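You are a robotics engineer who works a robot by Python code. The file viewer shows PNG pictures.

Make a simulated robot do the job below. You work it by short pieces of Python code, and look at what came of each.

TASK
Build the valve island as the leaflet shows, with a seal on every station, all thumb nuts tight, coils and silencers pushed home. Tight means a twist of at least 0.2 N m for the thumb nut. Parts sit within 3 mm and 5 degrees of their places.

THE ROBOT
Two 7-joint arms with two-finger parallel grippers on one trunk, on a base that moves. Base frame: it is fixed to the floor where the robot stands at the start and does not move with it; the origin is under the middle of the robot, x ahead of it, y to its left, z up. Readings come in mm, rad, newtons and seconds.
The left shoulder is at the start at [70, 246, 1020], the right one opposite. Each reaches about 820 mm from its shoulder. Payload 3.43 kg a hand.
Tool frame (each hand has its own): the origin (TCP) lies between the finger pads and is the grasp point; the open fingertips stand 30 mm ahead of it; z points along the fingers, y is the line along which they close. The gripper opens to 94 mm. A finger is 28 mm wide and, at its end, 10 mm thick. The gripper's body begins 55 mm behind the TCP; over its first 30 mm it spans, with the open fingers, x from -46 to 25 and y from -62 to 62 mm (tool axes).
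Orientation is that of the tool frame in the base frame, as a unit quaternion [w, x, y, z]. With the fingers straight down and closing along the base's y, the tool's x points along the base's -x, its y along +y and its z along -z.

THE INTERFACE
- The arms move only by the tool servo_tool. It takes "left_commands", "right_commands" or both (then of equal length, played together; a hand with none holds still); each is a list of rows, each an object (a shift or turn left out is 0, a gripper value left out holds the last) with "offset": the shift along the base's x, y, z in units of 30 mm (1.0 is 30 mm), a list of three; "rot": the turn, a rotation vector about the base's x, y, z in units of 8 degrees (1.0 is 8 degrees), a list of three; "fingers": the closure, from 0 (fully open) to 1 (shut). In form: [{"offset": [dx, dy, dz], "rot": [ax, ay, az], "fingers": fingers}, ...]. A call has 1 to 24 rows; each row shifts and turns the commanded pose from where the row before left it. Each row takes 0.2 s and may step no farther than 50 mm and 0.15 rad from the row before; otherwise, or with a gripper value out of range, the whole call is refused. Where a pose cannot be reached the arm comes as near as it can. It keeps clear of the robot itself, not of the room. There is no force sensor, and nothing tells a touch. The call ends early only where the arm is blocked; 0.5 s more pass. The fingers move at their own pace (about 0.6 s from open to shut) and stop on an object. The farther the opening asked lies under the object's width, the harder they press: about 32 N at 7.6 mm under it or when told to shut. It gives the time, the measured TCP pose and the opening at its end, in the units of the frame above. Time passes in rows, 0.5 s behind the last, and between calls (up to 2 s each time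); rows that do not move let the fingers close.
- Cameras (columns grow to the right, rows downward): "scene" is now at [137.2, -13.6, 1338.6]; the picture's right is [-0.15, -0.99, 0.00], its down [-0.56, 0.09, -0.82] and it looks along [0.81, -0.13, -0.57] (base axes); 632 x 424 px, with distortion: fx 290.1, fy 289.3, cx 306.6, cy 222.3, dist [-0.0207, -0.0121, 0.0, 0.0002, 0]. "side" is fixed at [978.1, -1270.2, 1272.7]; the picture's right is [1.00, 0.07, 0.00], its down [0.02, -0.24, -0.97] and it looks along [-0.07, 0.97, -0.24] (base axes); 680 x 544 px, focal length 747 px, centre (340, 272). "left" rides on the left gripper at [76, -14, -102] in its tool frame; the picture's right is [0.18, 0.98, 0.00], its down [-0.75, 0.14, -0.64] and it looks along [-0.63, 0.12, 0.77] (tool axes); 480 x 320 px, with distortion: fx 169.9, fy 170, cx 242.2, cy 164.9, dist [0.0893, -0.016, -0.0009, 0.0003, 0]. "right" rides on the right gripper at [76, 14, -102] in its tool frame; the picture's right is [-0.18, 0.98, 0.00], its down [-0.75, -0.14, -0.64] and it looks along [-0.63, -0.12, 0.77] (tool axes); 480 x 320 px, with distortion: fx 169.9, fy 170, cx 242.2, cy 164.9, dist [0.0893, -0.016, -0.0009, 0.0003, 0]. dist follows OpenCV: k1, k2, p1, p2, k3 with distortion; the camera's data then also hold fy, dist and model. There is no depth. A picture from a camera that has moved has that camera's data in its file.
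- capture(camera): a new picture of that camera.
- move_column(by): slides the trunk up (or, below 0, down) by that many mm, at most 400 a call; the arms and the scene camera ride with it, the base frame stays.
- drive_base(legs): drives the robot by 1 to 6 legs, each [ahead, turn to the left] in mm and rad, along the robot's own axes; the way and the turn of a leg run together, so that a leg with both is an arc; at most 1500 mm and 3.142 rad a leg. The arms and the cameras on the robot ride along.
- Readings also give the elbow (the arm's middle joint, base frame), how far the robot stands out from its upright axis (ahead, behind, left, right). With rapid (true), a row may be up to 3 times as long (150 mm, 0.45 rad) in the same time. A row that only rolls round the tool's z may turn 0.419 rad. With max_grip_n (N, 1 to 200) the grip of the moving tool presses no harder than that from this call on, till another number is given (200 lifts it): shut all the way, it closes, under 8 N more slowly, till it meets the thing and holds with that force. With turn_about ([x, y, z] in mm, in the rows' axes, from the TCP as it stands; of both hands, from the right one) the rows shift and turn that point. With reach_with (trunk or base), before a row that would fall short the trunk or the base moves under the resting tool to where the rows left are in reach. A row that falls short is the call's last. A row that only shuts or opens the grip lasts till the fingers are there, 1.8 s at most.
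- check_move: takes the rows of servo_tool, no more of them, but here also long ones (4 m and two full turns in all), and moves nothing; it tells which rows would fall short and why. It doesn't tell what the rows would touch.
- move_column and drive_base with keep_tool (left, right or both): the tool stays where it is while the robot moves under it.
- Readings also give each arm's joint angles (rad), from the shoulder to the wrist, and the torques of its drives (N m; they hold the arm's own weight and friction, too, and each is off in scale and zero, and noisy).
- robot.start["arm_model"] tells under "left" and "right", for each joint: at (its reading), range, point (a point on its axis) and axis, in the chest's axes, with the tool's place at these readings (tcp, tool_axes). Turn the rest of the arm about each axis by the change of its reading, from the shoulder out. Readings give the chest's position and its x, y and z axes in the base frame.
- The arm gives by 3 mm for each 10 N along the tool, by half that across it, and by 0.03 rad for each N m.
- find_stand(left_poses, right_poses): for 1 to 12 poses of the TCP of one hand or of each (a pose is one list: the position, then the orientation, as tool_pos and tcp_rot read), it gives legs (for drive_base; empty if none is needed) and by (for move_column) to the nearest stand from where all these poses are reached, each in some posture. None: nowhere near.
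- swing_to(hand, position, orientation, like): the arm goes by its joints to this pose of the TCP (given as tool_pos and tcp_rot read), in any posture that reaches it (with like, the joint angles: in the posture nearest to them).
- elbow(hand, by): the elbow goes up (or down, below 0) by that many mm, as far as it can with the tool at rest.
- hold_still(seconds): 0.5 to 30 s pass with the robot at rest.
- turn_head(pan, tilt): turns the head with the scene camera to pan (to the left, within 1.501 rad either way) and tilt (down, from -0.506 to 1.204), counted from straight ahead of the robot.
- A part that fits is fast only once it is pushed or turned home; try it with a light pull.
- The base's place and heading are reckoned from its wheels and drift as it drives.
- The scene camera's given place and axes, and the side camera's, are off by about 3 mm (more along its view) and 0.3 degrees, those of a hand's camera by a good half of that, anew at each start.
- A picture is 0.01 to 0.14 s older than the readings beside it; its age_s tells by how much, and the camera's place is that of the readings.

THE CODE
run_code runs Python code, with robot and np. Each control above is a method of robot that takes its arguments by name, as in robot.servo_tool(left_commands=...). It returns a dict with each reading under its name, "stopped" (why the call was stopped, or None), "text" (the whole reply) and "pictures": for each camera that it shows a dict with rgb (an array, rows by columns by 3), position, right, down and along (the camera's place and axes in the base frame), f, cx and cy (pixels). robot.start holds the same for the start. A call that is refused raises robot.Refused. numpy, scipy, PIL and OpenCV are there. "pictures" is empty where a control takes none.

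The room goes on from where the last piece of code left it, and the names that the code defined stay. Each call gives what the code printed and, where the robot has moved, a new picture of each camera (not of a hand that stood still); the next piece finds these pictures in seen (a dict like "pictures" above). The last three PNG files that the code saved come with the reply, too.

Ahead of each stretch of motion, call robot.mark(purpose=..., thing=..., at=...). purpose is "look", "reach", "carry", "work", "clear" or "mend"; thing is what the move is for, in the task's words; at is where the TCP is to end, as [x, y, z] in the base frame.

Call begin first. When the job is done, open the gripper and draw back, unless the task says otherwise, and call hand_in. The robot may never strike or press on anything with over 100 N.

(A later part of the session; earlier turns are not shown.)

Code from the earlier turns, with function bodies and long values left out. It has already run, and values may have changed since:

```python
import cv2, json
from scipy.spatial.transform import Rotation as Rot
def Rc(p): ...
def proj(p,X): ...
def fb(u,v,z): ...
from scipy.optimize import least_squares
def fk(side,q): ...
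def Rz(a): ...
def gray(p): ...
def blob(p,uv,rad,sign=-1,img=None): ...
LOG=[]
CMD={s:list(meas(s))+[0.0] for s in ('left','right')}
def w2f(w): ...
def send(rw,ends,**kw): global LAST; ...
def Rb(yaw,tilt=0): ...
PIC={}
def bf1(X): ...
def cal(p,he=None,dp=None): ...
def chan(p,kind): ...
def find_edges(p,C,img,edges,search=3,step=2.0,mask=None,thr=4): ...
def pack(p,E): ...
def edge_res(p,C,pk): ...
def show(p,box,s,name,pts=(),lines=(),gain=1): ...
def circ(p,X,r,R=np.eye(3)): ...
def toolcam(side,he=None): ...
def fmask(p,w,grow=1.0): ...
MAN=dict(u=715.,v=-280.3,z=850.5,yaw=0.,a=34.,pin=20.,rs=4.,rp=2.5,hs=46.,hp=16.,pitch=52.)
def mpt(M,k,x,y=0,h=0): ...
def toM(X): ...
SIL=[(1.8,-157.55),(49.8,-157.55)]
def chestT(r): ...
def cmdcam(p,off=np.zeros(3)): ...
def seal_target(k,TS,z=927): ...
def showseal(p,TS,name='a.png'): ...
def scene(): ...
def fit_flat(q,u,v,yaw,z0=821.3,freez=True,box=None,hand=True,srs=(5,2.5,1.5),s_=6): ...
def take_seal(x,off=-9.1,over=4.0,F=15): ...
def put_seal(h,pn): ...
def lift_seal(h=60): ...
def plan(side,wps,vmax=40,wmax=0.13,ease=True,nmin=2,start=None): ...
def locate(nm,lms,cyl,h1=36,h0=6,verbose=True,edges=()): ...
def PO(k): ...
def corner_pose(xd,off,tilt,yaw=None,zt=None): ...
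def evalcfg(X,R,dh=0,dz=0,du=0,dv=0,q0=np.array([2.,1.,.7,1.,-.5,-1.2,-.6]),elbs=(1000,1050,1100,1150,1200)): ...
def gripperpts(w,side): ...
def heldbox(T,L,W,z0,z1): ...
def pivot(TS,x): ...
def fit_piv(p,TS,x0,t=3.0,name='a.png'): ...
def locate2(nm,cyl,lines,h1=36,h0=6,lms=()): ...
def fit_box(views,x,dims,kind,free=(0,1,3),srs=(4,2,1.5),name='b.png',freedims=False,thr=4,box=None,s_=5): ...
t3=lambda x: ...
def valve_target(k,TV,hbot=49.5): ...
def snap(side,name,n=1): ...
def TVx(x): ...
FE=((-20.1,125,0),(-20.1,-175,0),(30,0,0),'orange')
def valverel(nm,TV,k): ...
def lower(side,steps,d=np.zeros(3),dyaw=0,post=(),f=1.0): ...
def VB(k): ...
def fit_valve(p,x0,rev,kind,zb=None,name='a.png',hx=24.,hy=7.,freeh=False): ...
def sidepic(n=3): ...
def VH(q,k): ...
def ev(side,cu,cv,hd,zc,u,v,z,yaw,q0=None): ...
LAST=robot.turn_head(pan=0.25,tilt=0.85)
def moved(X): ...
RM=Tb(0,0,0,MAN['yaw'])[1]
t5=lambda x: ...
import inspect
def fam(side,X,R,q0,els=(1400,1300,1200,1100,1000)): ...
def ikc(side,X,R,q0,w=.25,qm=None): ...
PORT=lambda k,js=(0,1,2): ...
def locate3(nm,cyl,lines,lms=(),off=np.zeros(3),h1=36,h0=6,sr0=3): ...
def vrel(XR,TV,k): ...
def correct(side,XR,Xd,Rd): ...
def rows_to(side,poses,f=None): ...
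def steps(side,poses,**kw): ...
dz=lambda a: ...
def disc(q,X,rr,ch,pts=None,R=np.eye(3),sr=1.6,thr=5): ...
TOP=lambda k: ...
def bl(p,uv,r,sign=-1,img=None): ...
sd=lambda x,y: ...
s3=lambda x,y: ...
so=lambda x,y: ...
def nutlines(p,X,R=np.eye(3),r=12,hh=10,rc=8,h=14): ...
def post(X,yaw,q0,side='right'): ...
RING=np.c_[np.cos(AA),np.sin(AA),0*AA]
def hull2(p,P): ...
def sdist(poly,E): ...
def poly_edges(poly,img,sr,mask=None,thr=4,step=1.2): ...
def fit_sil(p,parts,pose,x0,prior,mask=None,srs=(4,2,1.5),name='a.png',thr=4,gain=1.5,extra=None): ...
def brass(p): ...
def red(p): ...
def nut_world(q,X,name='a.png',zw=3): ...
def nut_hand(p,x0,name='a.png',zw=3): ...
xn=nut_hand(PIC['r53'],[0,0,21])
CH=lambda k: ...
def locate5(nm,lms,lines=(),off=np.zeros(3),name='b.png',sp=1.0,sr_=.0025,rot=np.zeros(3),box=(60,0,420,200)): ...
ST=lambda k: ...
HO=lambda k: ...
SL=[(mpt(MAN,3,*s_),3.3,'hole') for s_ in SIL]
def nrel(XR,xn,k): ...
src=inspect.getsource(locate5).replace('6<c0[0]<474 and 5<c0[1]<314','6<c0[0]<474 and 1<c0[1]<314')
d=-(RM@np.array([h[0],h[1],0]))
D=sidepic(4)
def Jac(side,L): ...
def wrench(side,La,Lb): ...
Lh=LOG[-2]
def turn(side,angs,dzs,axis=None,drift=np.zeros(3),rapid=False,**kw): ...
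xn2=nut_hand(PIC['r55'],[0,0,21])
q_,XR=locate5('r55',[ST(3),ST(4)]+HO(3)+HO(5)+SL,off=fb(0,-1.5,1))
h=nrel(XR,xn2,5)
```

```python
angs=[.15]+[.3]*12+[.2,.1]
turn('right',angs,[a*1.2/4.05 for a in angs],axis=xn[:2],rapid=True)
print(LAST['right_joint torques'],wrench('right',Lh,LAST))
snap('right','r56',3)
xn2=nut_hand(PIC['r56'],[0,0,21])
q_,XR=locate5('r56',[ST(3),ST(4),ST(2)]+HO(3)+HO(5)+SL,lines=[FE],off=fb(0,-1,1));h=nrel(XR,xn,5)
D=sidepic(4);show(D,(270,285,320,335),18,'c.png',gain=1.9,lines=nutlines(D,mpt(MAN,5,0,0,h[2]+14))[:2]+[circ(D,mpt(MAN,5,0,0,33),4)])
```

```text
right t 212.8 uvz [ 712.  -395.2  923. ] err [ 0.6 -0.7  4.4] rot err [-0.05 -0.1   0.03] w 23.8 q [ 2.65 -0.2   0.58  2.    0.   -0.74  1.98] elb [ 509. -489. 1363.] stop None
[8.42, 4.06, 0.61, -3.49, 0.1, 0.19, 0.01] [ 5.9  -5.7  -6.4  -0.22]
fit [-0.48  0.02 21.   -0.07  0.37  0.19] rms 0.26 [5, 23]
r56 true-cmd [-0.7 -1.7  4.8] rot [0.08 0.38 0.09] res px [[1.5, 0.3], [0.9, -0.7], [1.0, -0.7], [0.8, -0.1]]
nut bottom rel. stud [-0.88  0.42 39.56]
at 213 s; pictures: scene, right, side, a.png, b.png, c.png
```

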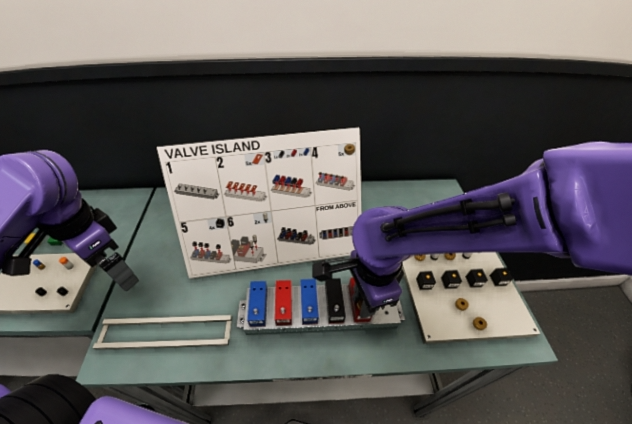

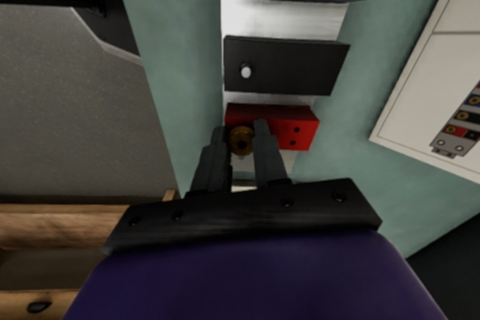

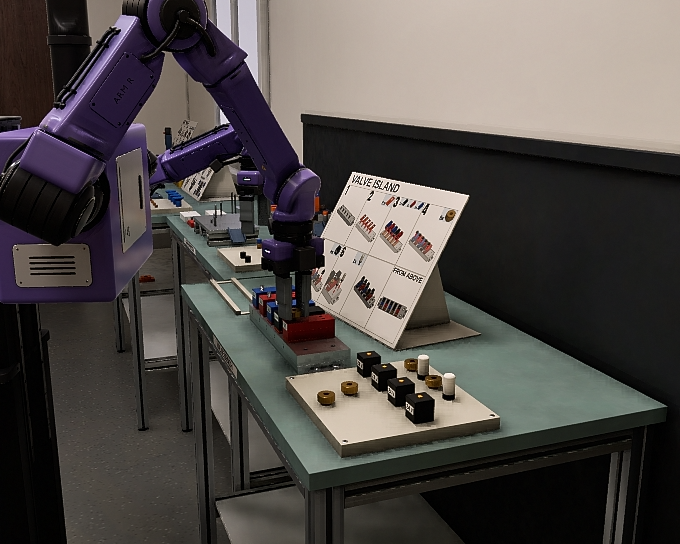

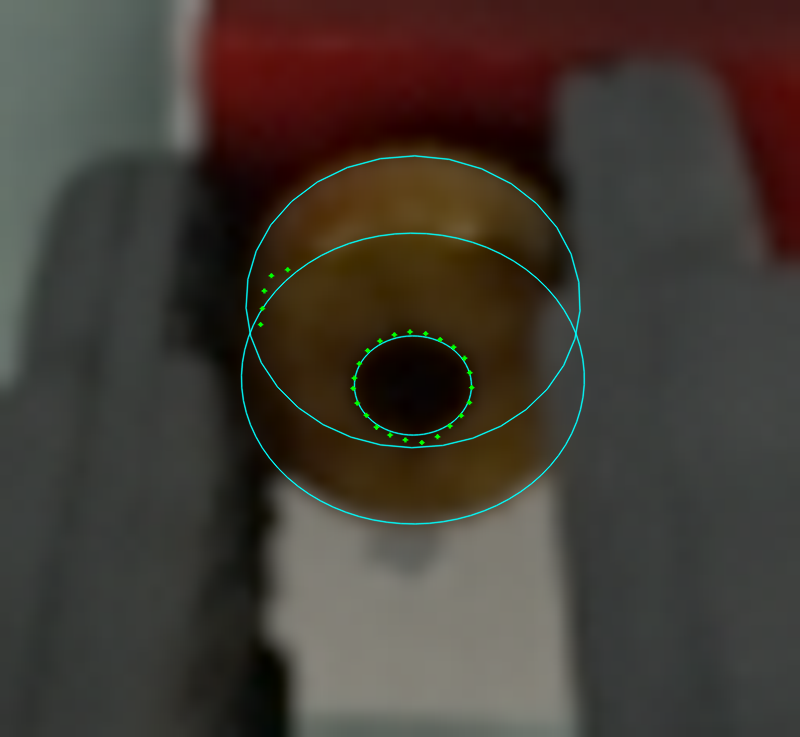

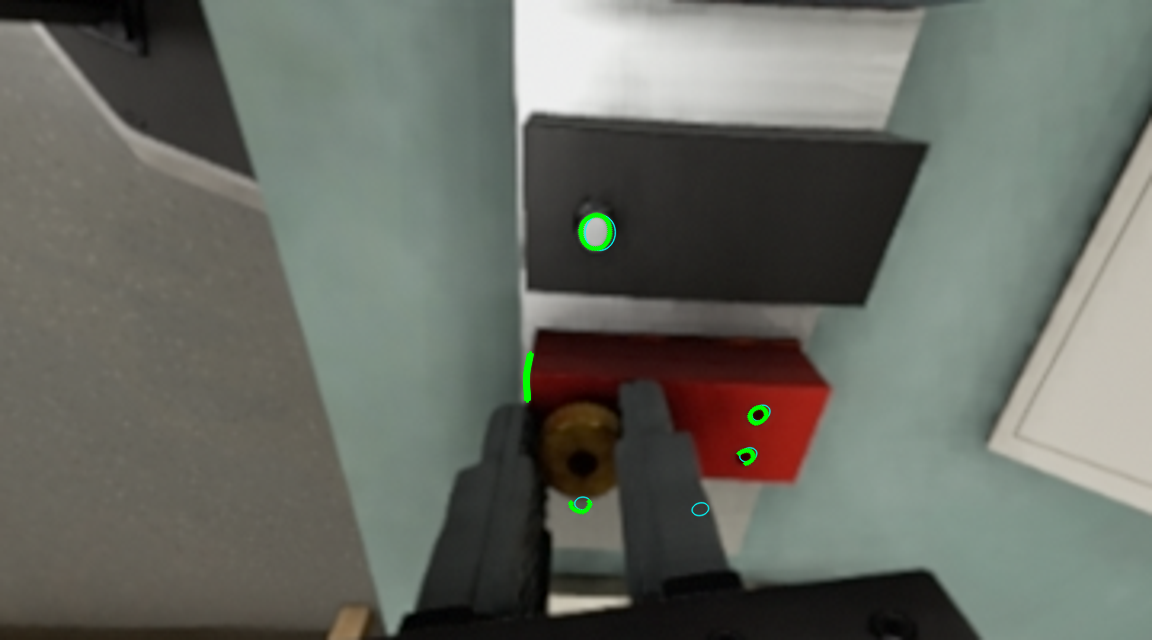

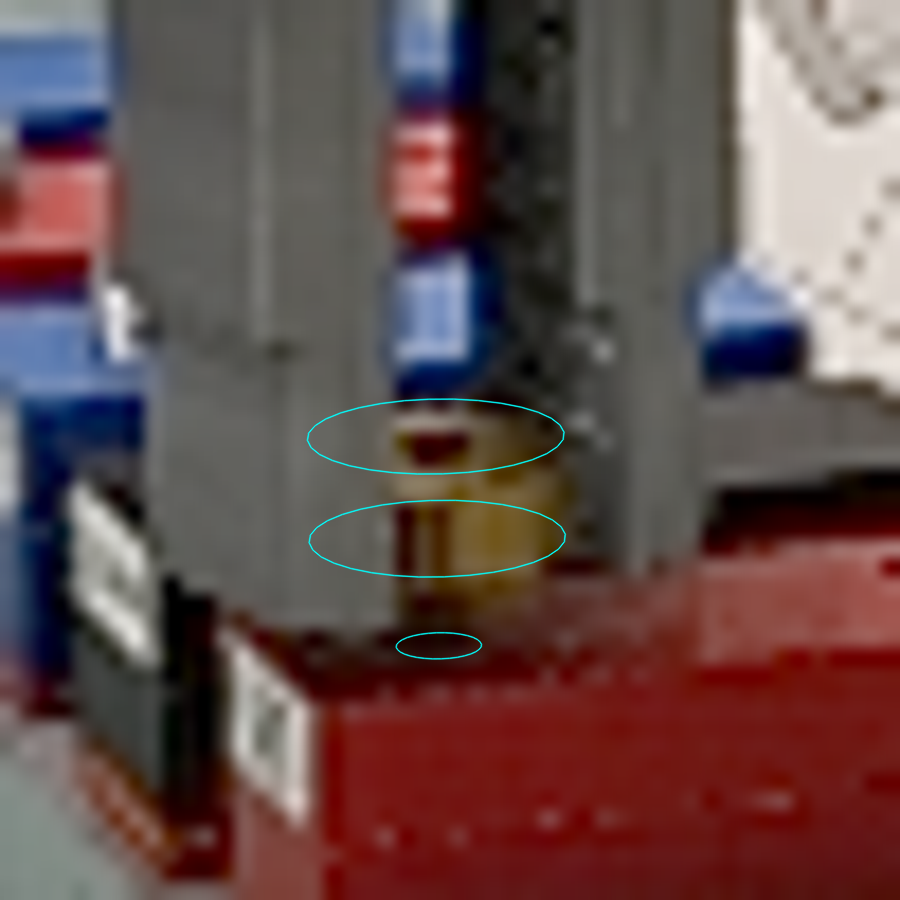

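```python
q_,XR=locate5('r56',[ST(4)]+HO(5)+SL[:1],off=fb(0,-1.5,3.5),sp=2);h=nrel(XR,xn,5)
for L in LOG[-5:]: print(L['time'],bf1(L['right_tool_pos']),L['right_joint torques'],L['chest position'])
D=sidepic(12);show(D,(278,298,312,328),28,'c.png',gain=2.2,lines=nutlines(D,mpt(MAN,5,0,0,52))[2:])
S4=scene();S4['rgb']=np.mean([robot.capture(camera='scene')['pictures']['scene']['rgb'] for i in range(6)],0);show(S4,(330,280,400,335),14,'a.png',gain=1.8)
```

```text
r56 true-cmd [ 0.1 -2.1  3.3] rot [-0.01  0.04  0.02] res px [[0.0, 0.1], [0.2, -0.6], [0.3, -0.6], [-0.1, 0.1]]
nut bottom rel. stud [ 0.13  0.02 38.14]
203.1 [ 722.3 -560.7  870.5] [12.62, -1.27, 7.82, -0.52, 0.03, -0.1, -0.03] [421.8, -86.0, 1124.3]
205.4 [ 711.9 -395.6  931.9] [12.59, 0.39, 7.88, -1.28, -0.11, 0.0, -0.06] [421.1, -84.7, 1128.3]
206.4 [ 712.2 -395.7  923.3] [12.32, -0.39, 6.95, 0.07, 0.22, 0.12, 0.04] [422.1, -84.7, 1128.6]
209.3 [ 712.1 -395.6  922.9] [11.1, 0.02, 5.72, -0.89, 0.28, 0.13, 0.0] [422.1, -85.5, 1126.4]
212.8 [ 712.  -395.2  923. ] [8.42, 4.06, 0.61, -3.49, 0.1, 0.19, 0.01] [420.8, -85.1, 1127.7]
at 213 s; pictures: b.png, c.png, a.png
```

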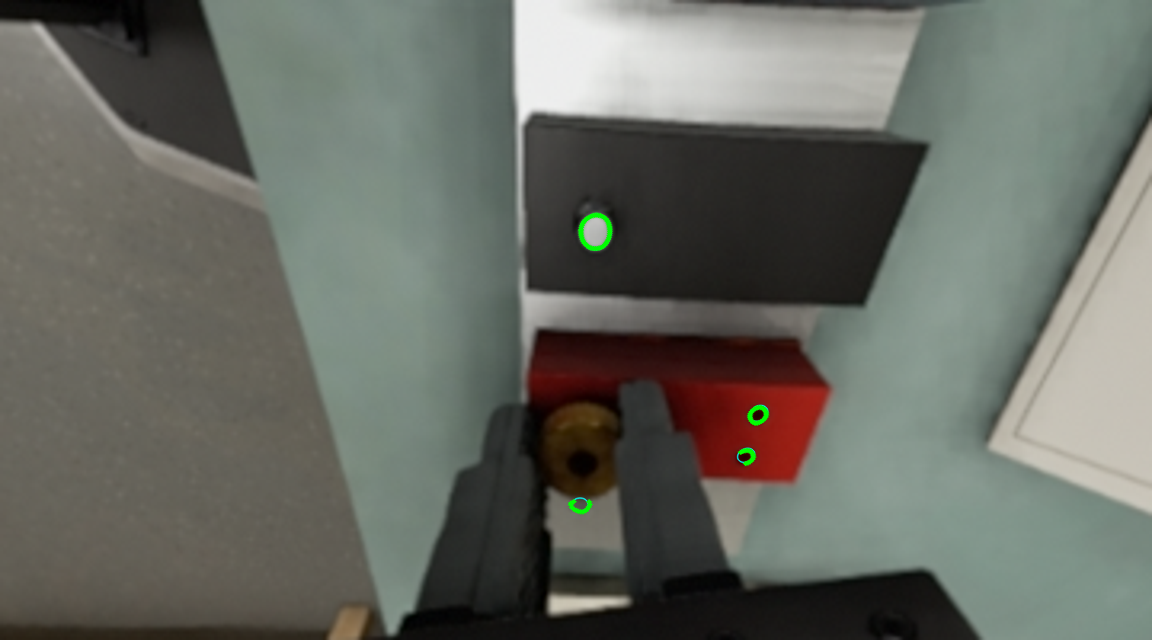

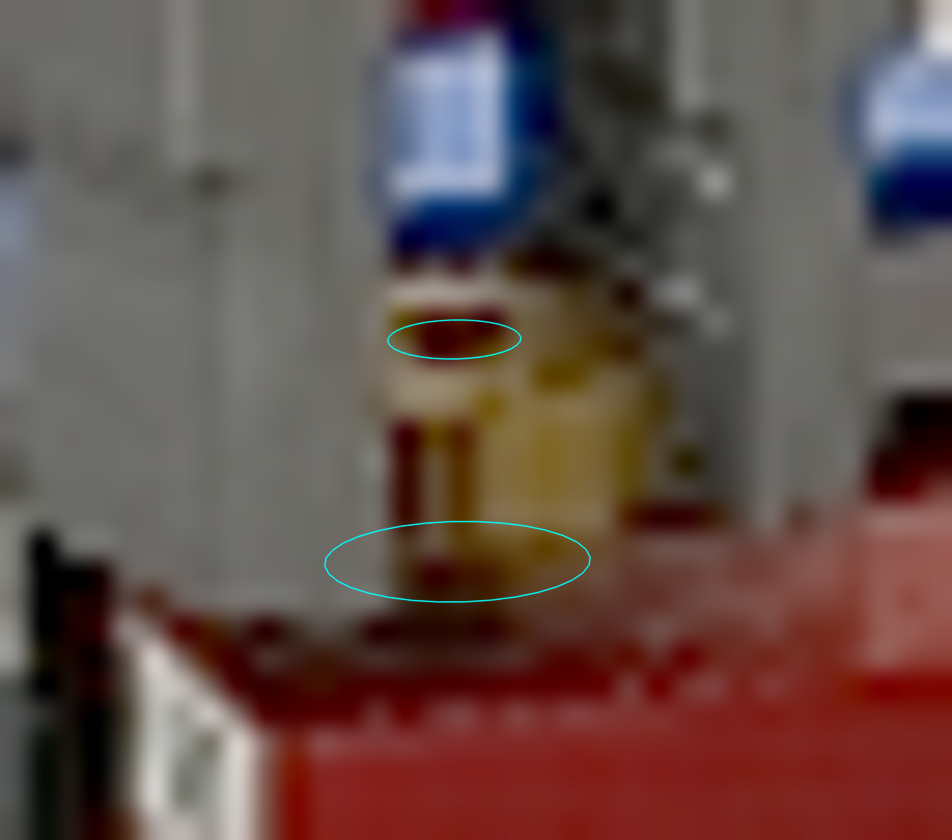

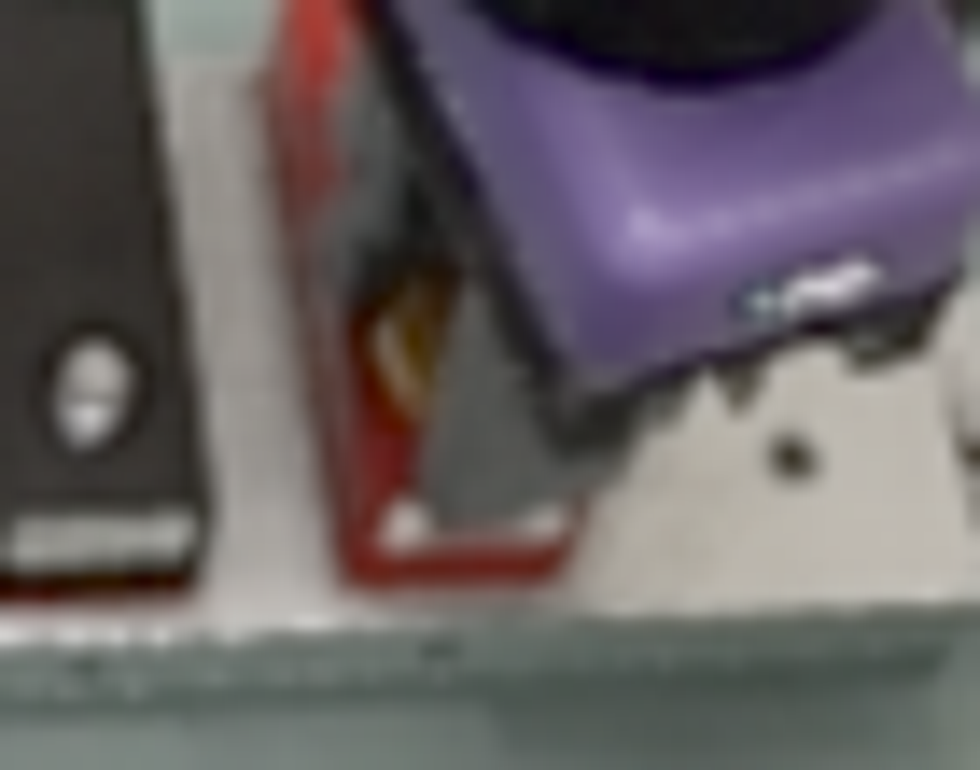

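```python
rows=[dict(rot=[0,0,-.1/np.radians(8)]) for i in range(24)]
print(robot.check_move(right_commands=rows)['text'])
print(robot.start['text'][:1500])
```

```text
right hand would fall short: row 13, 14, 15, 16, 17, 18, 19, 20, 21, 22, 23, 24 (row 13: the arm would meet the robot's body; short by 0.0 mm and 0.105 rad; another posture of the arm reaches the last pose; with reach_with the robot looks for a place from which the rows are in reach)
time: 0.0
left_tool_pos: [512.8, 224.8, 1024.2]
left_tcp_rot: [0.0, 0.0, 1.0, 0.0]
left_grip_width: 94.0
left_joint angles: [2.827, 0.066, 0.117, 1.571, 0.333, -1.504, 0.56]
left_joint torques: [12.92, 0.06, 1.19, -7.09, 0.05, -0.06, 0.02]
left_elbow: [188.7, 260.7, 1288.3]
right_tool_pos: [339.8, -113.4, 1046.3]
right_tcp_rot: [-0.001, -0.001, 1.0, 0.001]
right_grip_width: 93.9
right_joint angles: [2.96, 0.55, 0.834, 2.075, -0.005, -1.667, 1.461]
right_joint torques: [6.78, -0.11, 4.1, -6.44, -0.01, -0.09, 0.01]
right_elbow: [135.6, -381.1, 1269.8]
trunk travel left (down, up): [-600.0, 240.0]
robot x, y, heading: [-1.4, 1.0, 0.005]
stands out: [571.0, 272.0, 315.0, 454.0]
chest position: [0.0, 0.6, 1019.9]
chest axes: [[1.0, 0.0, -0.0001], [0.0, 1.0, 0.0], [0.0001, 0.0, 1.0]]
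head pan, tilt: [-0.155, 0.609]
at 213 s; pictures: scene, side
```

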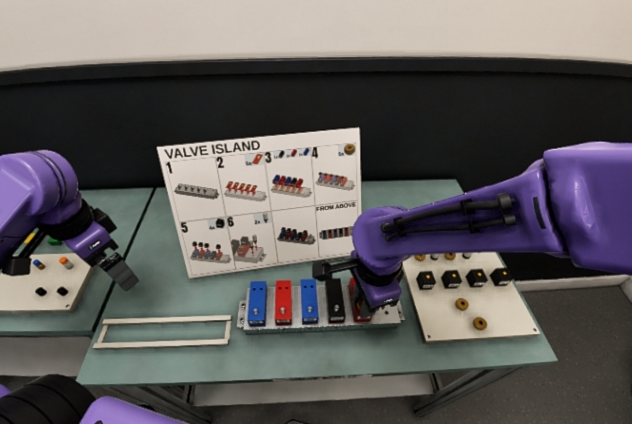

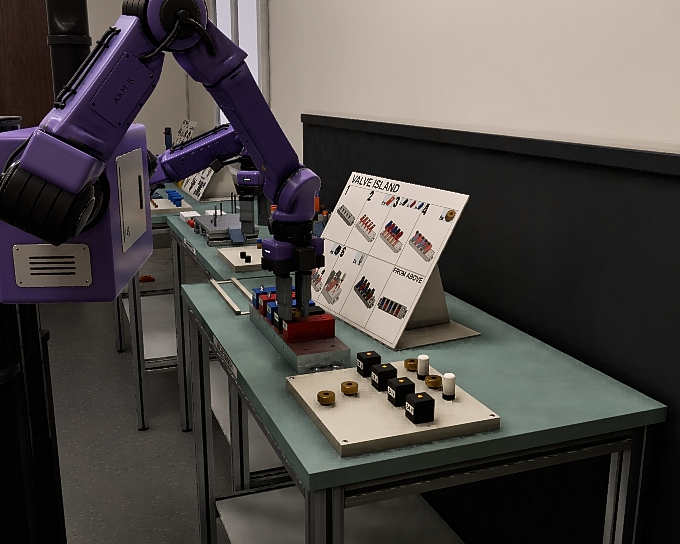

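```python
rest=2*np.pi-1.52-4.05
turn('right',[rest/5]*5,[0]*5,axis=xn[:2])
print(LAST['right_joint torques'])
snap('right','r57',4)
xn2=nut_hand(PIC['r57'],[0,0,21])
q_,XR=locate5('r57',[ST(3),ST(4)]+HO(5)+SL[1:],off=fb(0,-2,3.3),sp=2);h=nrel(XR,xn,5)
q_,XR=locate5('r54',[ST(3),ST(4)]+HO(5)+SL[1:],off=fb(0,-2,0),sp=2,name=None);h=nrel(XR,xn,5)
D=sidepic(8);show(D,(270,285,320,335),18,'c.png',gain=1.9,lines=nutlines(D,mpt(MAN,5,0,0,52.4))[:2]+[circ(D,mpt(MAN,5,0,0,33),4)])
```

```text
right t 214.2 uvz [ 712.4 -395.3  922.9] err [ 0.7 -0.9  4.3] rot err [0.   0.   0.26] w 23.7 q [ 2.7  -0.28  0.54  2.    0.17 -0.73  2.55] elb [ 506. -464. 1364.] stop None
[7.66, 4.48, 0.53, -2.69, 0.14, -0.13, 0.06]
fit [-0.49  0.17 21.   -0.04  0.57 -0.3 ] rms 0.33 [34, 23]
r57 true-cmd [-0.2 -2.4  2.3] rot [-0.11 -0.04  0.29] res px [[-0.0, 0.2], [-0.1, -0.3], [-0.1, -0.9], [0.1, -0.9], [0.2, 0.3]]
nut bottom rel. stud [-0.08 -0.42 37.1 ]
r54 true-cmd [ 0.  -2.3 -0.1] rot [-0.15  0.03 -0.2 ] res px [[0.1, -0.0], [-0.1, -0.1], [-0.0, -0.4], [0.1, -0.4], [-0.0, 0.7]]
nut bottom rel. stud [ 0.1  -0.27 38.38]
at 214 s; pictures: scene, right, side, a.png, b.png, c.png
```

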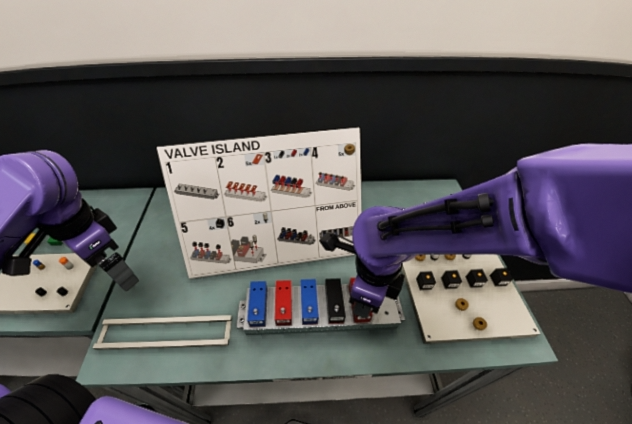

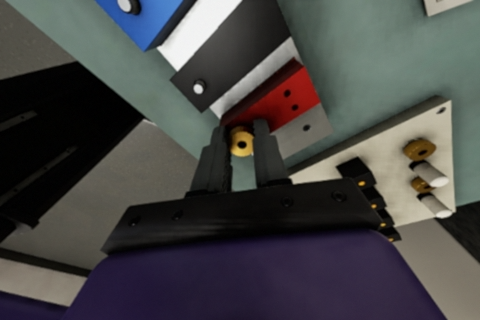

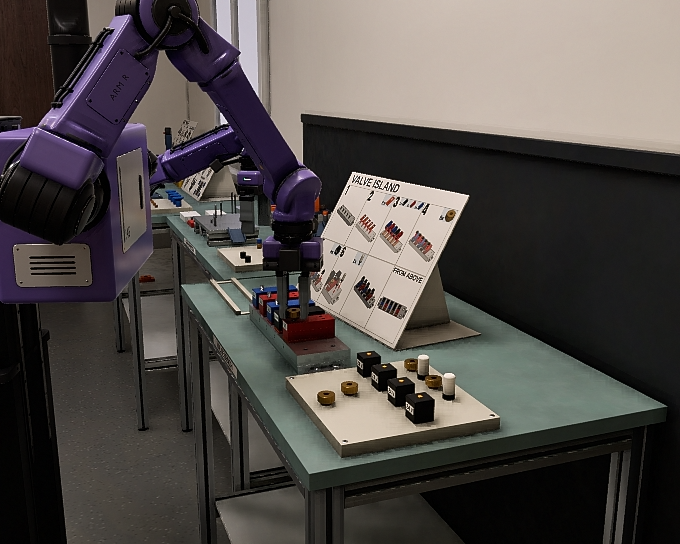

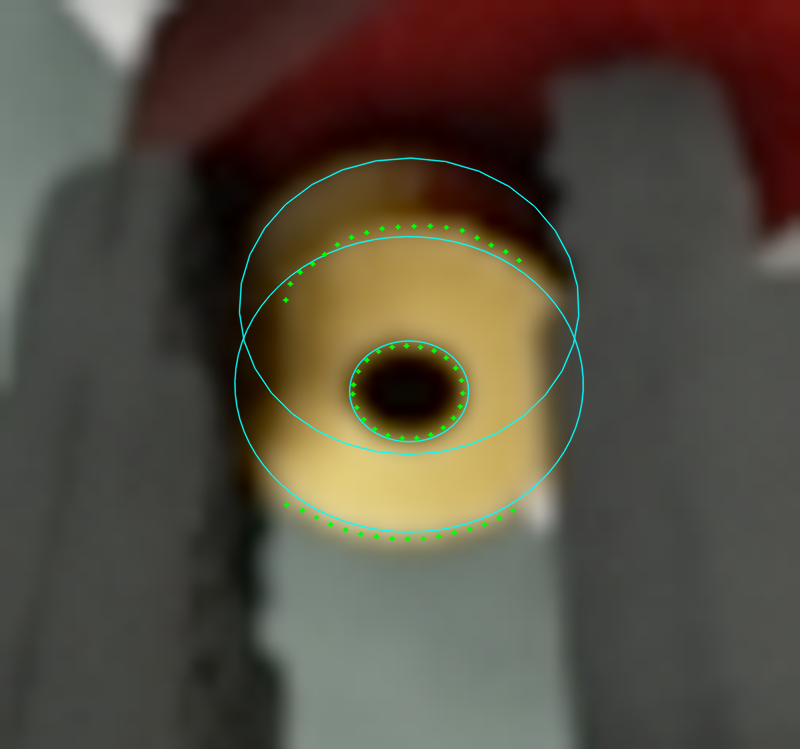

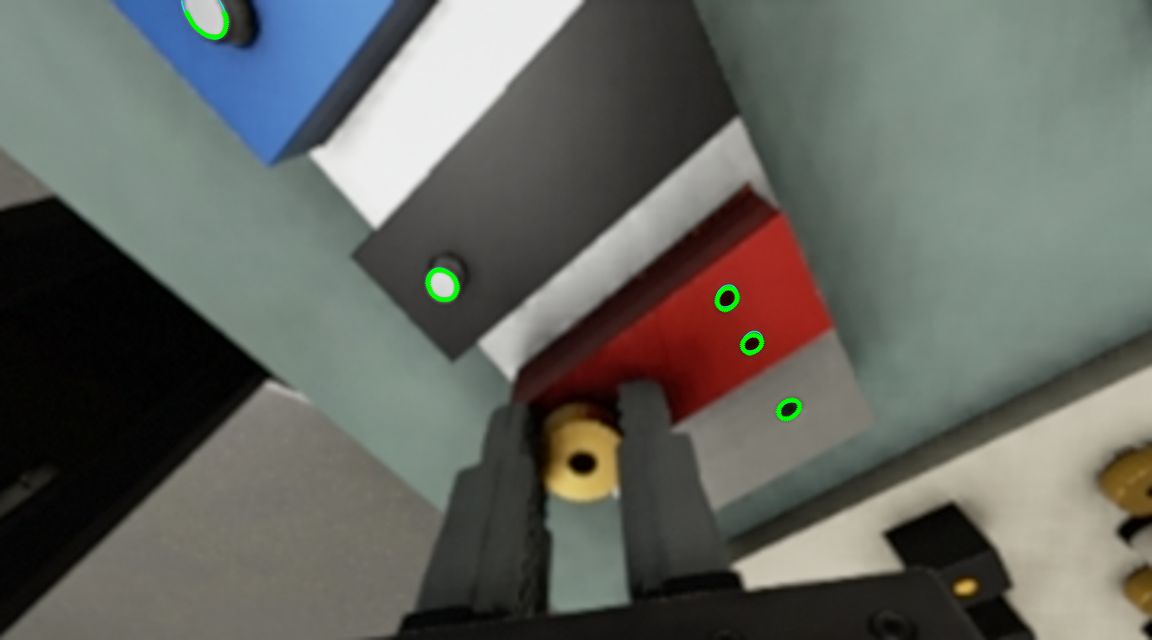

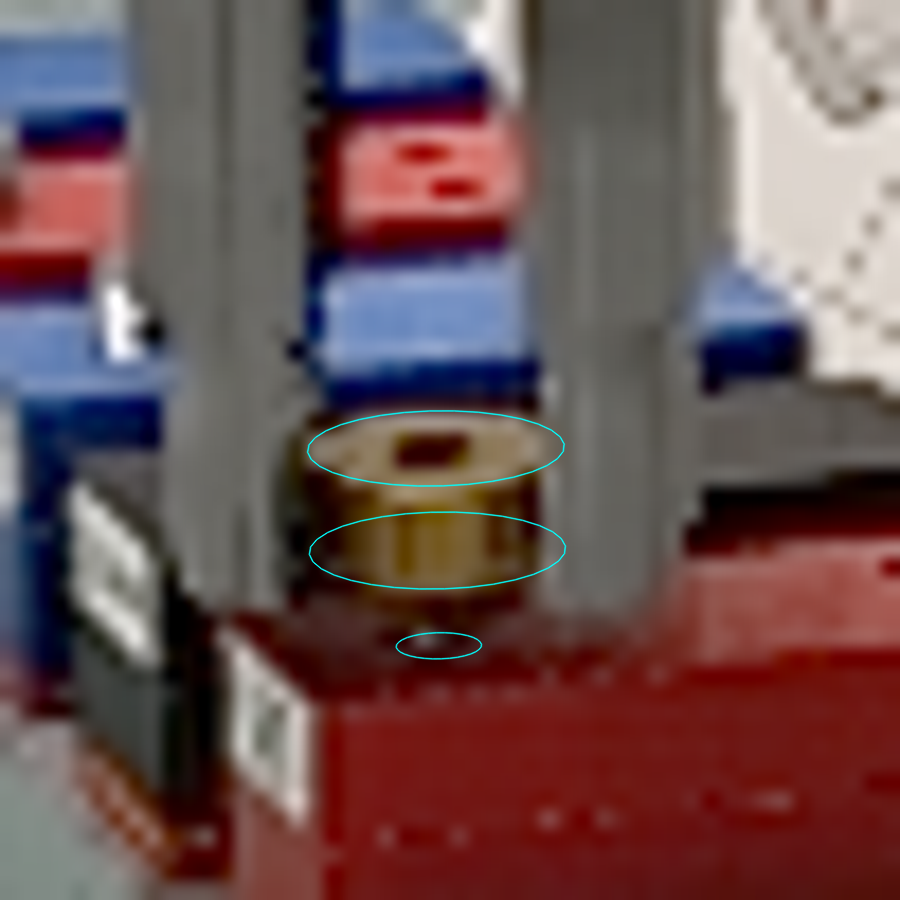

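```python
def rollrows(angs,f=None):
    return [dict(rot=[0,0,-a/np.radians(8)],**({} if f is None else dict(fingers=float(f)))) for a in angs]
def prof(tot,vm=.41):
    n=int(np.ceil(abs(tot)/vm+.9))
    w=np.ones(n)
    if n>=3: w[0]=.6;w[-1]=.5
    while (abs(tot)*w/w.sum()).max()>vm+1e-9: w=np.r_[w[:1],1,w[1:]]
    return list(tot*w/w.sum())
Z0=dict(offset=[0,0,0])
def back(side,tot,w=31,shift=np.zeros(3),**kw):
    X,R,f=CMD[side]
    rows=[dict(fingers=w2f(w))]+([dict(offset=(shift/30).tolist())] if np.any(shift) else [])+rollrows(prof(-tot))+[Z0,dict(fingers=1.0)]
    return send({side:rows},{side:[X+shift,Rz(tot)@R,1.0]},**kw)
def fwd(side,tot,vm=.41,**kw):
    X,R,f=CMD[side]
    r=send({side:rollrows(prof(tot,vm))},{side:[X,Rz(-tot)@R,f]},**kw);print('   J7 torque',r[side+'_joint torques'][6],'w',r[side+'_grip_width']);return r[side+'_joint torques'][6]
print(np.degrees(Rot.from_matrix(CMD['right'][1]@Rb(243).T).as_rotvec()))
rows=rollrows(prof(-2*np.pi));print(len(rows),robot.check_move(right_commands=rows)['text'])
shift=CMD['right'][1]@np.array([xn[0],xn[1],0])+fb(0,.3,.4)
back('right',2*np.pi,shift=shift,max_grip_n=22);print(LAST['right_joint torques'])
snap('right','r58',3);xn2=nut_hand(PIC['r58'],[0,0,18.5]);q_,XR=locate5('r58',[ST(3),ST(4)]+HO(5)+SL[1:],off=fb(0,-2,0),sp=2);h=nrel(XR,xn2,5)
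t_=fwd('right',np.pi)
```

```text
[ 0.  0. -0.]
17 every row is in reach
right t 219.9 uvz [ 711.7 -395.1  919.4] err [ 0.1 -0.5  0.4] rot err [-0.32  0.    0.09] w 24.0 q [ 1.66  0.48  1.43  2.   -0.99 -1.75 -2.49] elb [ 565. -693. 1148.] stop None
[13.11, 0.02, 8.32, -0.38, -0.07, -0.02, -0.02]
fit [-0.38  0.15 18.5  -0.04  0.56 -0.33] rms 0.25 [36, 23]
r58 true-cmd [-0.2 -2.3 -1. ] rot [-0.14  0.    0.02] res px [[0.0, 0.1], [-0.1, -0.2], [0.0, -0.9], [0.2, -0.7], [0.0, 0.6]]
nut bottom rel. stud [-0.13 -0.44 36.69]
right t 222.3 uvz [ 710.4 -396.5  919.1] err [-1.3 -1.9  0.1] rot err [ 0.16 -0.16 -0.23] w 24.0 q [ 2.19  0.29  0.95  2.   -0.81 -1.17  0.32] elb [ 552. -639. 1280.] stop None
   J7 torque 0.08 w 24.0
at 222 s; pictures: scene, right, side, a.png, b.png
```

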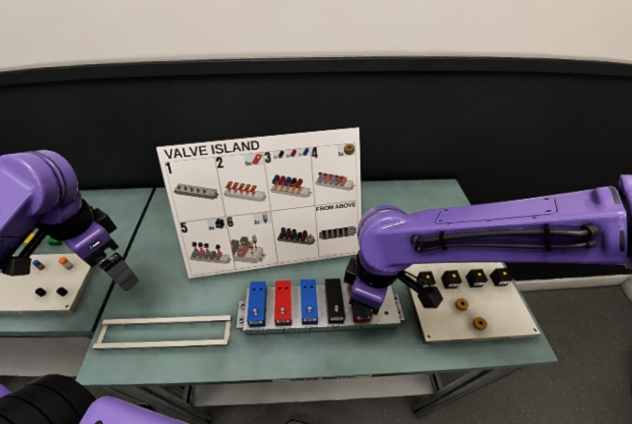

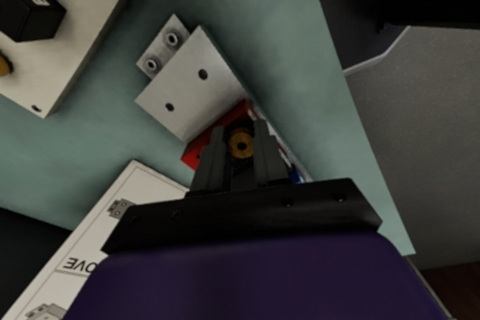

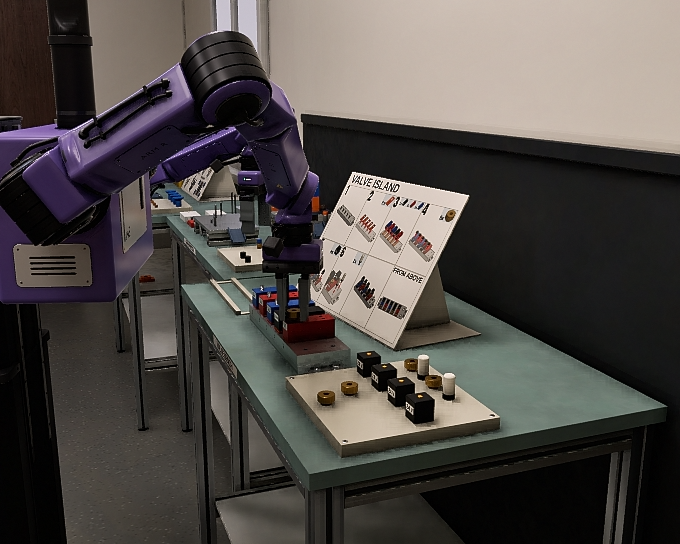

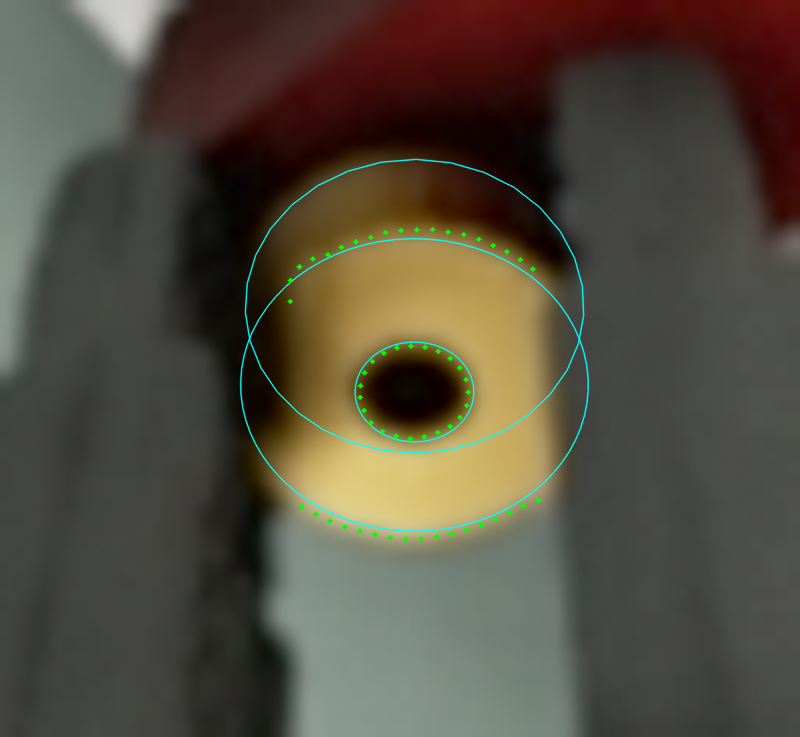

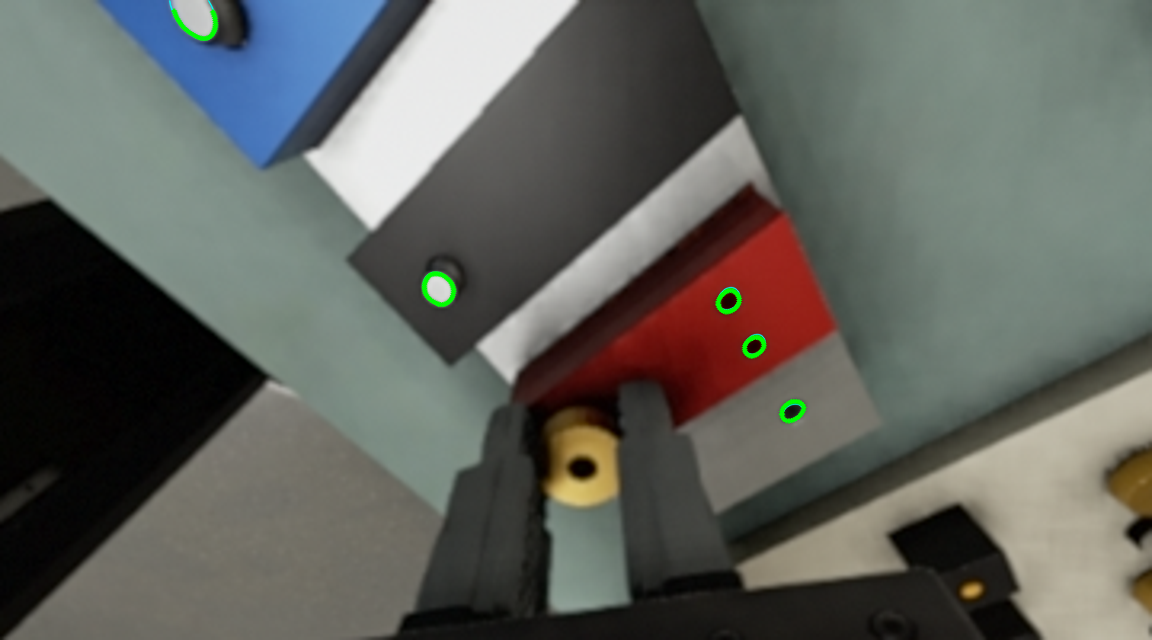

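```python
tot=1.5;pos=np.pi
def sidez(k,name=None,guess=50):
    D=sidepic(6);X=mpt(MAN,k,0,0,guess);b=blob(D,proj(D,X)[0],2.6);
    if name: show(D,tuple(int(a) for a in np.r_[proj(D,X)[0]-[25,22],proj(D,X)[0]+[25,28]]),18,name,gain=1.9,pts=[b[0]],lines=[circ(D,mpt(MAN,k,0,0,33),8)])
    hs=np.arange(40,60,.05);return hs[np.argmin([abs(proj(D,mpt(MAN,k,0,0,a))[0][1]-b[0][1]) for a in hs])]
while tot<3.1:
    t_=fwd('right',np.pi);pos+=np.pi;tot+=.5;print('turns',tot,'nut top',sidez(5,'c.png',51.5-1.25*(tot-1)))
    if t_>.2: break
    if pos>6.2 and tot<2.9: back('right',2*np.pi);pos=0
    if tot>2.9: break
```

```text
right t 224.7 uvz [ 711.7 -394.7  918. ] err [ 0.  -0.1 -1. ] rot err [ 0.08  0.24 -0.07] w 23.9 q [ 2.68 -0.26  0.55  2.    0.13 -0.72  2.58] elb [ 505. -475. 1363.] stop None
   J7 torque 0.05 w 23.9
turns 2.0 nut top 45.2499999999997
right t 229.7 uvz [ 711.8 -395.5  919.7] err [ 0.1 -0.9  0.7] rot err [-0.24  0.08  0.09] w 23.9 q [ 1.67  0.48  1.43  2.   -0.99 -1.74 -2.5 ] elb [ 563. -697. 1151.] stop None
right t 232.1 uvz [ 711.  -396.2  919.7] err [-0.6 -1.5  0.7] rot err [ 0.32 -0.33  0.09] w 23.8 q [ 2.18  0.3   0.96  2.   -0.81 -1.18  0.32] elb [ 555. -641. 1276.] stop None
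   J7 torque -0.02 w 23.8
turns 2.5 nut top 43.29999999999981
right t 235.2 uvz [ 711.9 -395.8  919. ] err [ 0.2 -1.2 -0. ] rot err [0.   0.32 0.26] w 23.8 q [ 2.68 -0.25  0.55  2.    0.11 -0.73  2.59] elb [ 508. -471. 1364.] stop None
   J7 torque -0.01 w 23.8
turns 3.0 nut top 43.19999999999982
at 235 s; pictures: scene, right, side, c.png
```

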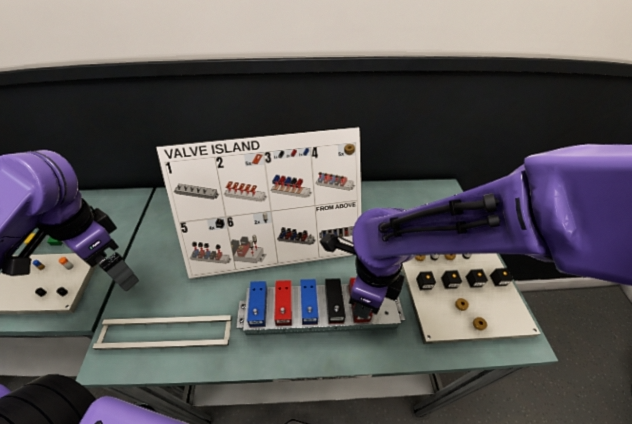

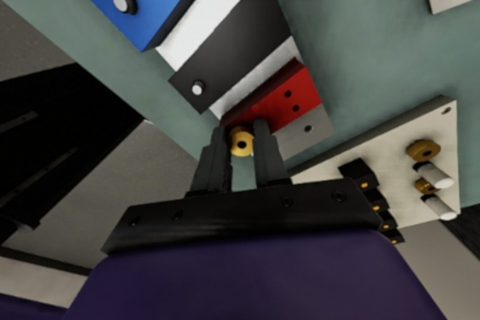

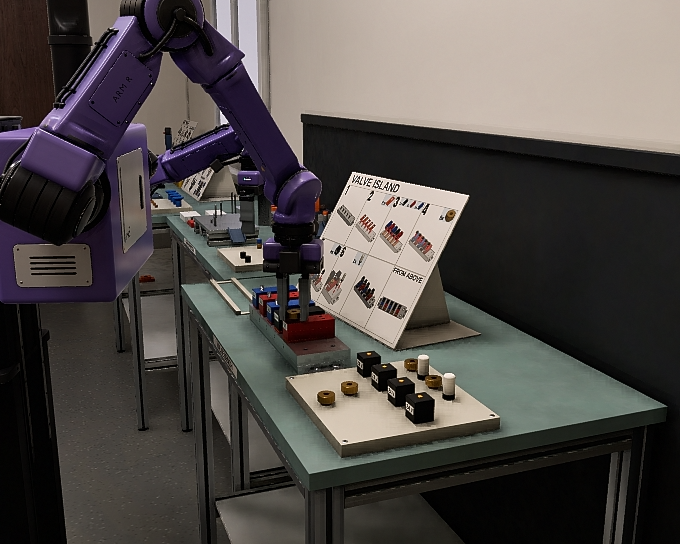

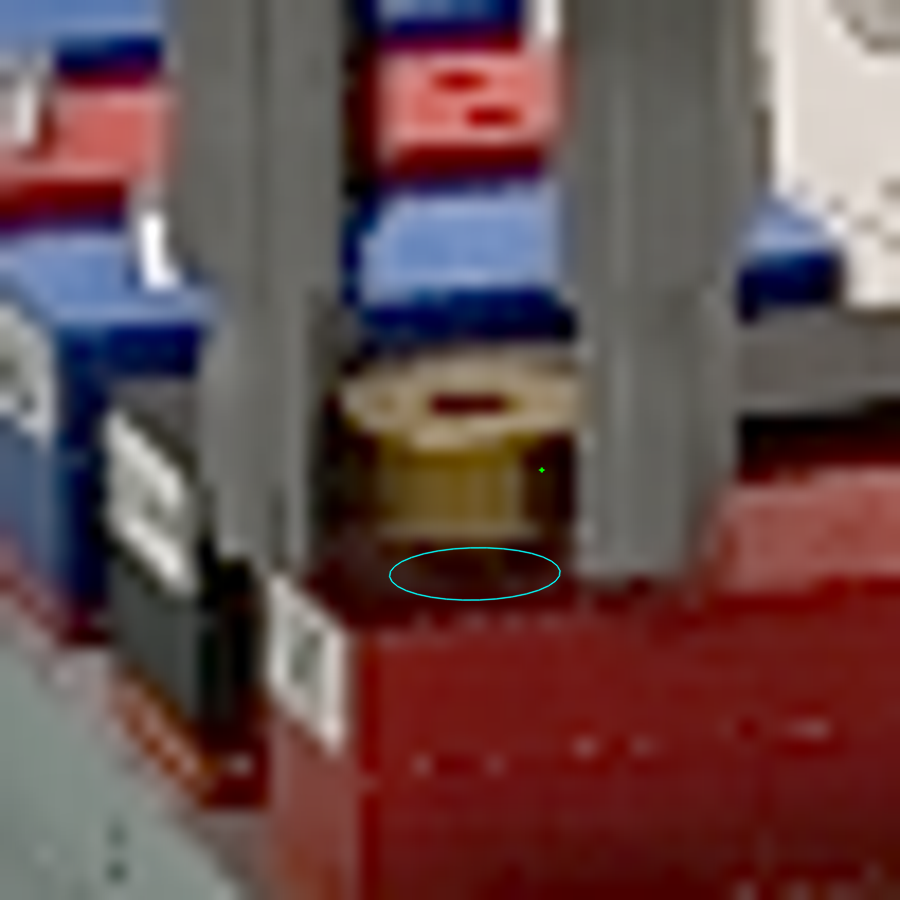

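```python
def sideshow(k,name='c.png',hs=(47,)):
    D=sidepic(6);X=mpt(MAN,k,0,0,47)
    show(D,tuple(int(a) for a in np.r_[proj(D,X)[0]-[25,22],proj(D,X)[0]+[25,28]]),18,name,gain=1.9,lines=[circ(D,mpt(MAN,k,0,0,33),8)]+[circ(D,mpt(MAN,k,0,0,a),4) for a in hs])
back('right',2*np.pi,shift=np.array([0,0,-.6]));pos=0
for a in (1,.5,.5):
    t_=fwd('right',np.pi*a);pos+=np.pi*a;tot+=a/2;print('turns',tot)
    if t_>.18: break
sideshow(5)
```

```text
right t 241.0 uvz [ 711.9 -395.6  919.1] err [ 0.3 -1.   0.7] rot err [0.08 0.24 0.26] w 23.8 q [ 1.65  0.49  1.45  2.   -0.99 -1.76 -2.5 ] elb [ 568. -698. 1145.] stop None
right t 243.3 uvz [ 709.5 -396.3  917.9] err [-2.2 -1.7 -0.5] rot err [ 0.07 -0.41  0.09] w 23.8 q [ 2.18  0.3   0.96  2.   -0.82 -1.19  0.34] elb [ 555. -645. 1275.] stop None
   J7 torque 0.03 w 23.8
turns 3.5
right t 244.9 uvz [ 710.5 -395.1  917.5] err [-1.1 -0.4 -0.9] rot err [-0.11  0.12 -0.12] w 23.8 q [ 2.45  0.05  0.73  2.   -0.49 -0.88  1.56] elb [ 532. -570. 1338.] stop None
   J7 torque 0.09 w 23.8
turns 3.75
right t 247.2 uvz [ 711.8 -395.2  917.2] err [ 0.1 -0.6 -1.2] rot err [-0.08  0.24  0.26] w 23.8 q [ 2.67 -0.25  0.55  2.    0.11 -0.73  2.6 ] elb [ 506. -477. 1363.] stop None
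   J7 torque 0.06 w 23.8
turns 4.0
at 247 s; pictures: scene, side, c.png
```

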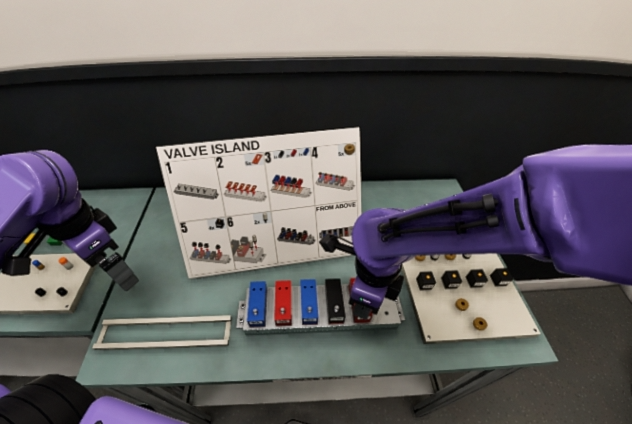

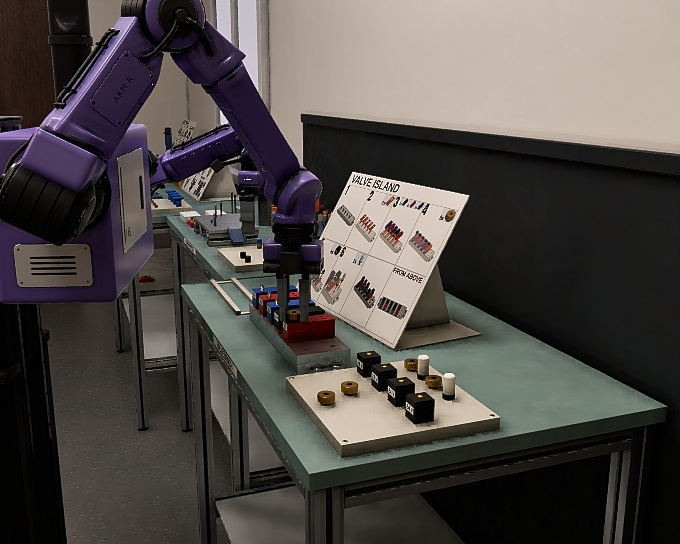

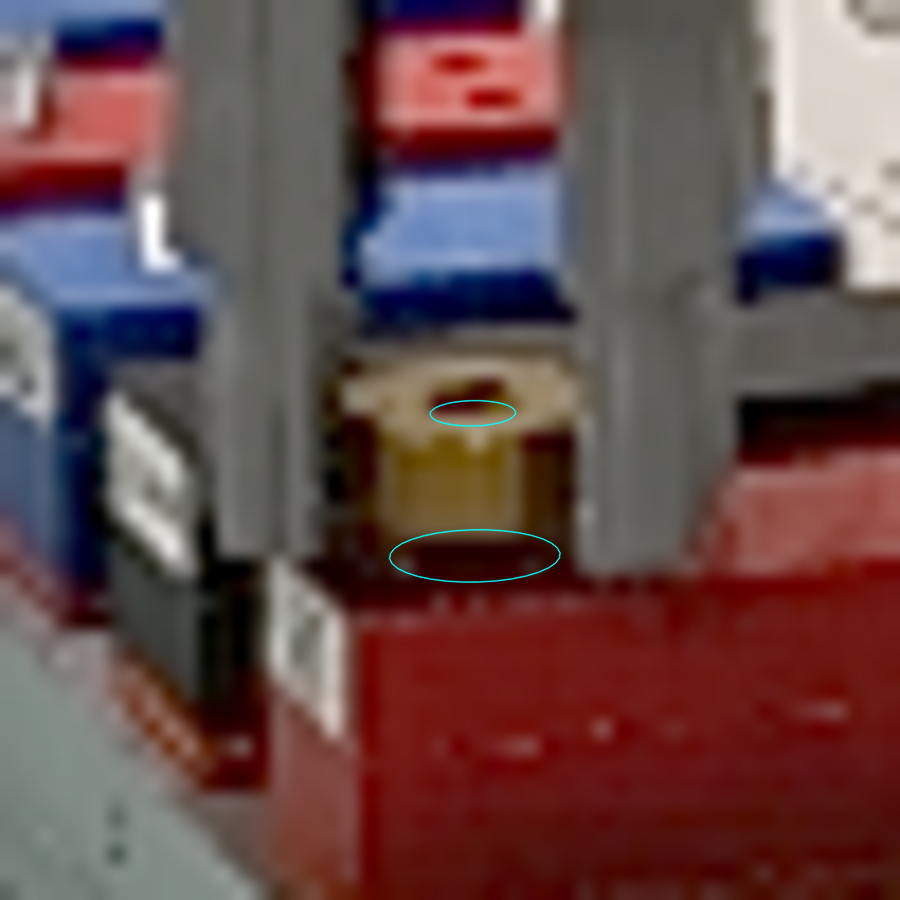

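```python
back('right',2*np.pi);pos=0
for a in (.5,.5,.5,.5):
    t_=fwd('right',np.pi*a);pos+=np.pi*a;tot+=a/2;print('turns',tot)
    if t_>.18: break
sideshow(5)
```

```text
right t 252.1 uvz [ 711.3 -395.2  919.4] err [-0.3 -0.6  1. ] rot err [-0.16  0.    0.42] w 23.8 q [ 1.66  0.48  1.44  2.   -0.99 -1.76 -2.49] elb [ 569. -697. 1145.] stop None
right t 253.9 uvz [ 710.7 -395.5  920. ] err [-1.  -0.8  1.6] rot err [0.   0.11 0.34] w 23.8 q [ 1.88  0.44  1.23  2.   -0.95 -1.51 -1.04] elb [ 566. -679. 1206.] stop None
   J7 torque 0.18 w 23.8
turns 4.25
right t 255.7 uvz [ 712.2 -396.3  919.4] err [ 0.5 -1.7  1. ] rot err [ 0.16 -0.16  0.26] w 23.8 q [ 2.16  0.31  0.98  2.   -0.83 -1.2   0.34] elb [ 555. -645. 1274.] stop None
   J7 torque 0.22 w 23.8
turns 4.5
at 256 s; pictures: scene, right, side, c.png
```

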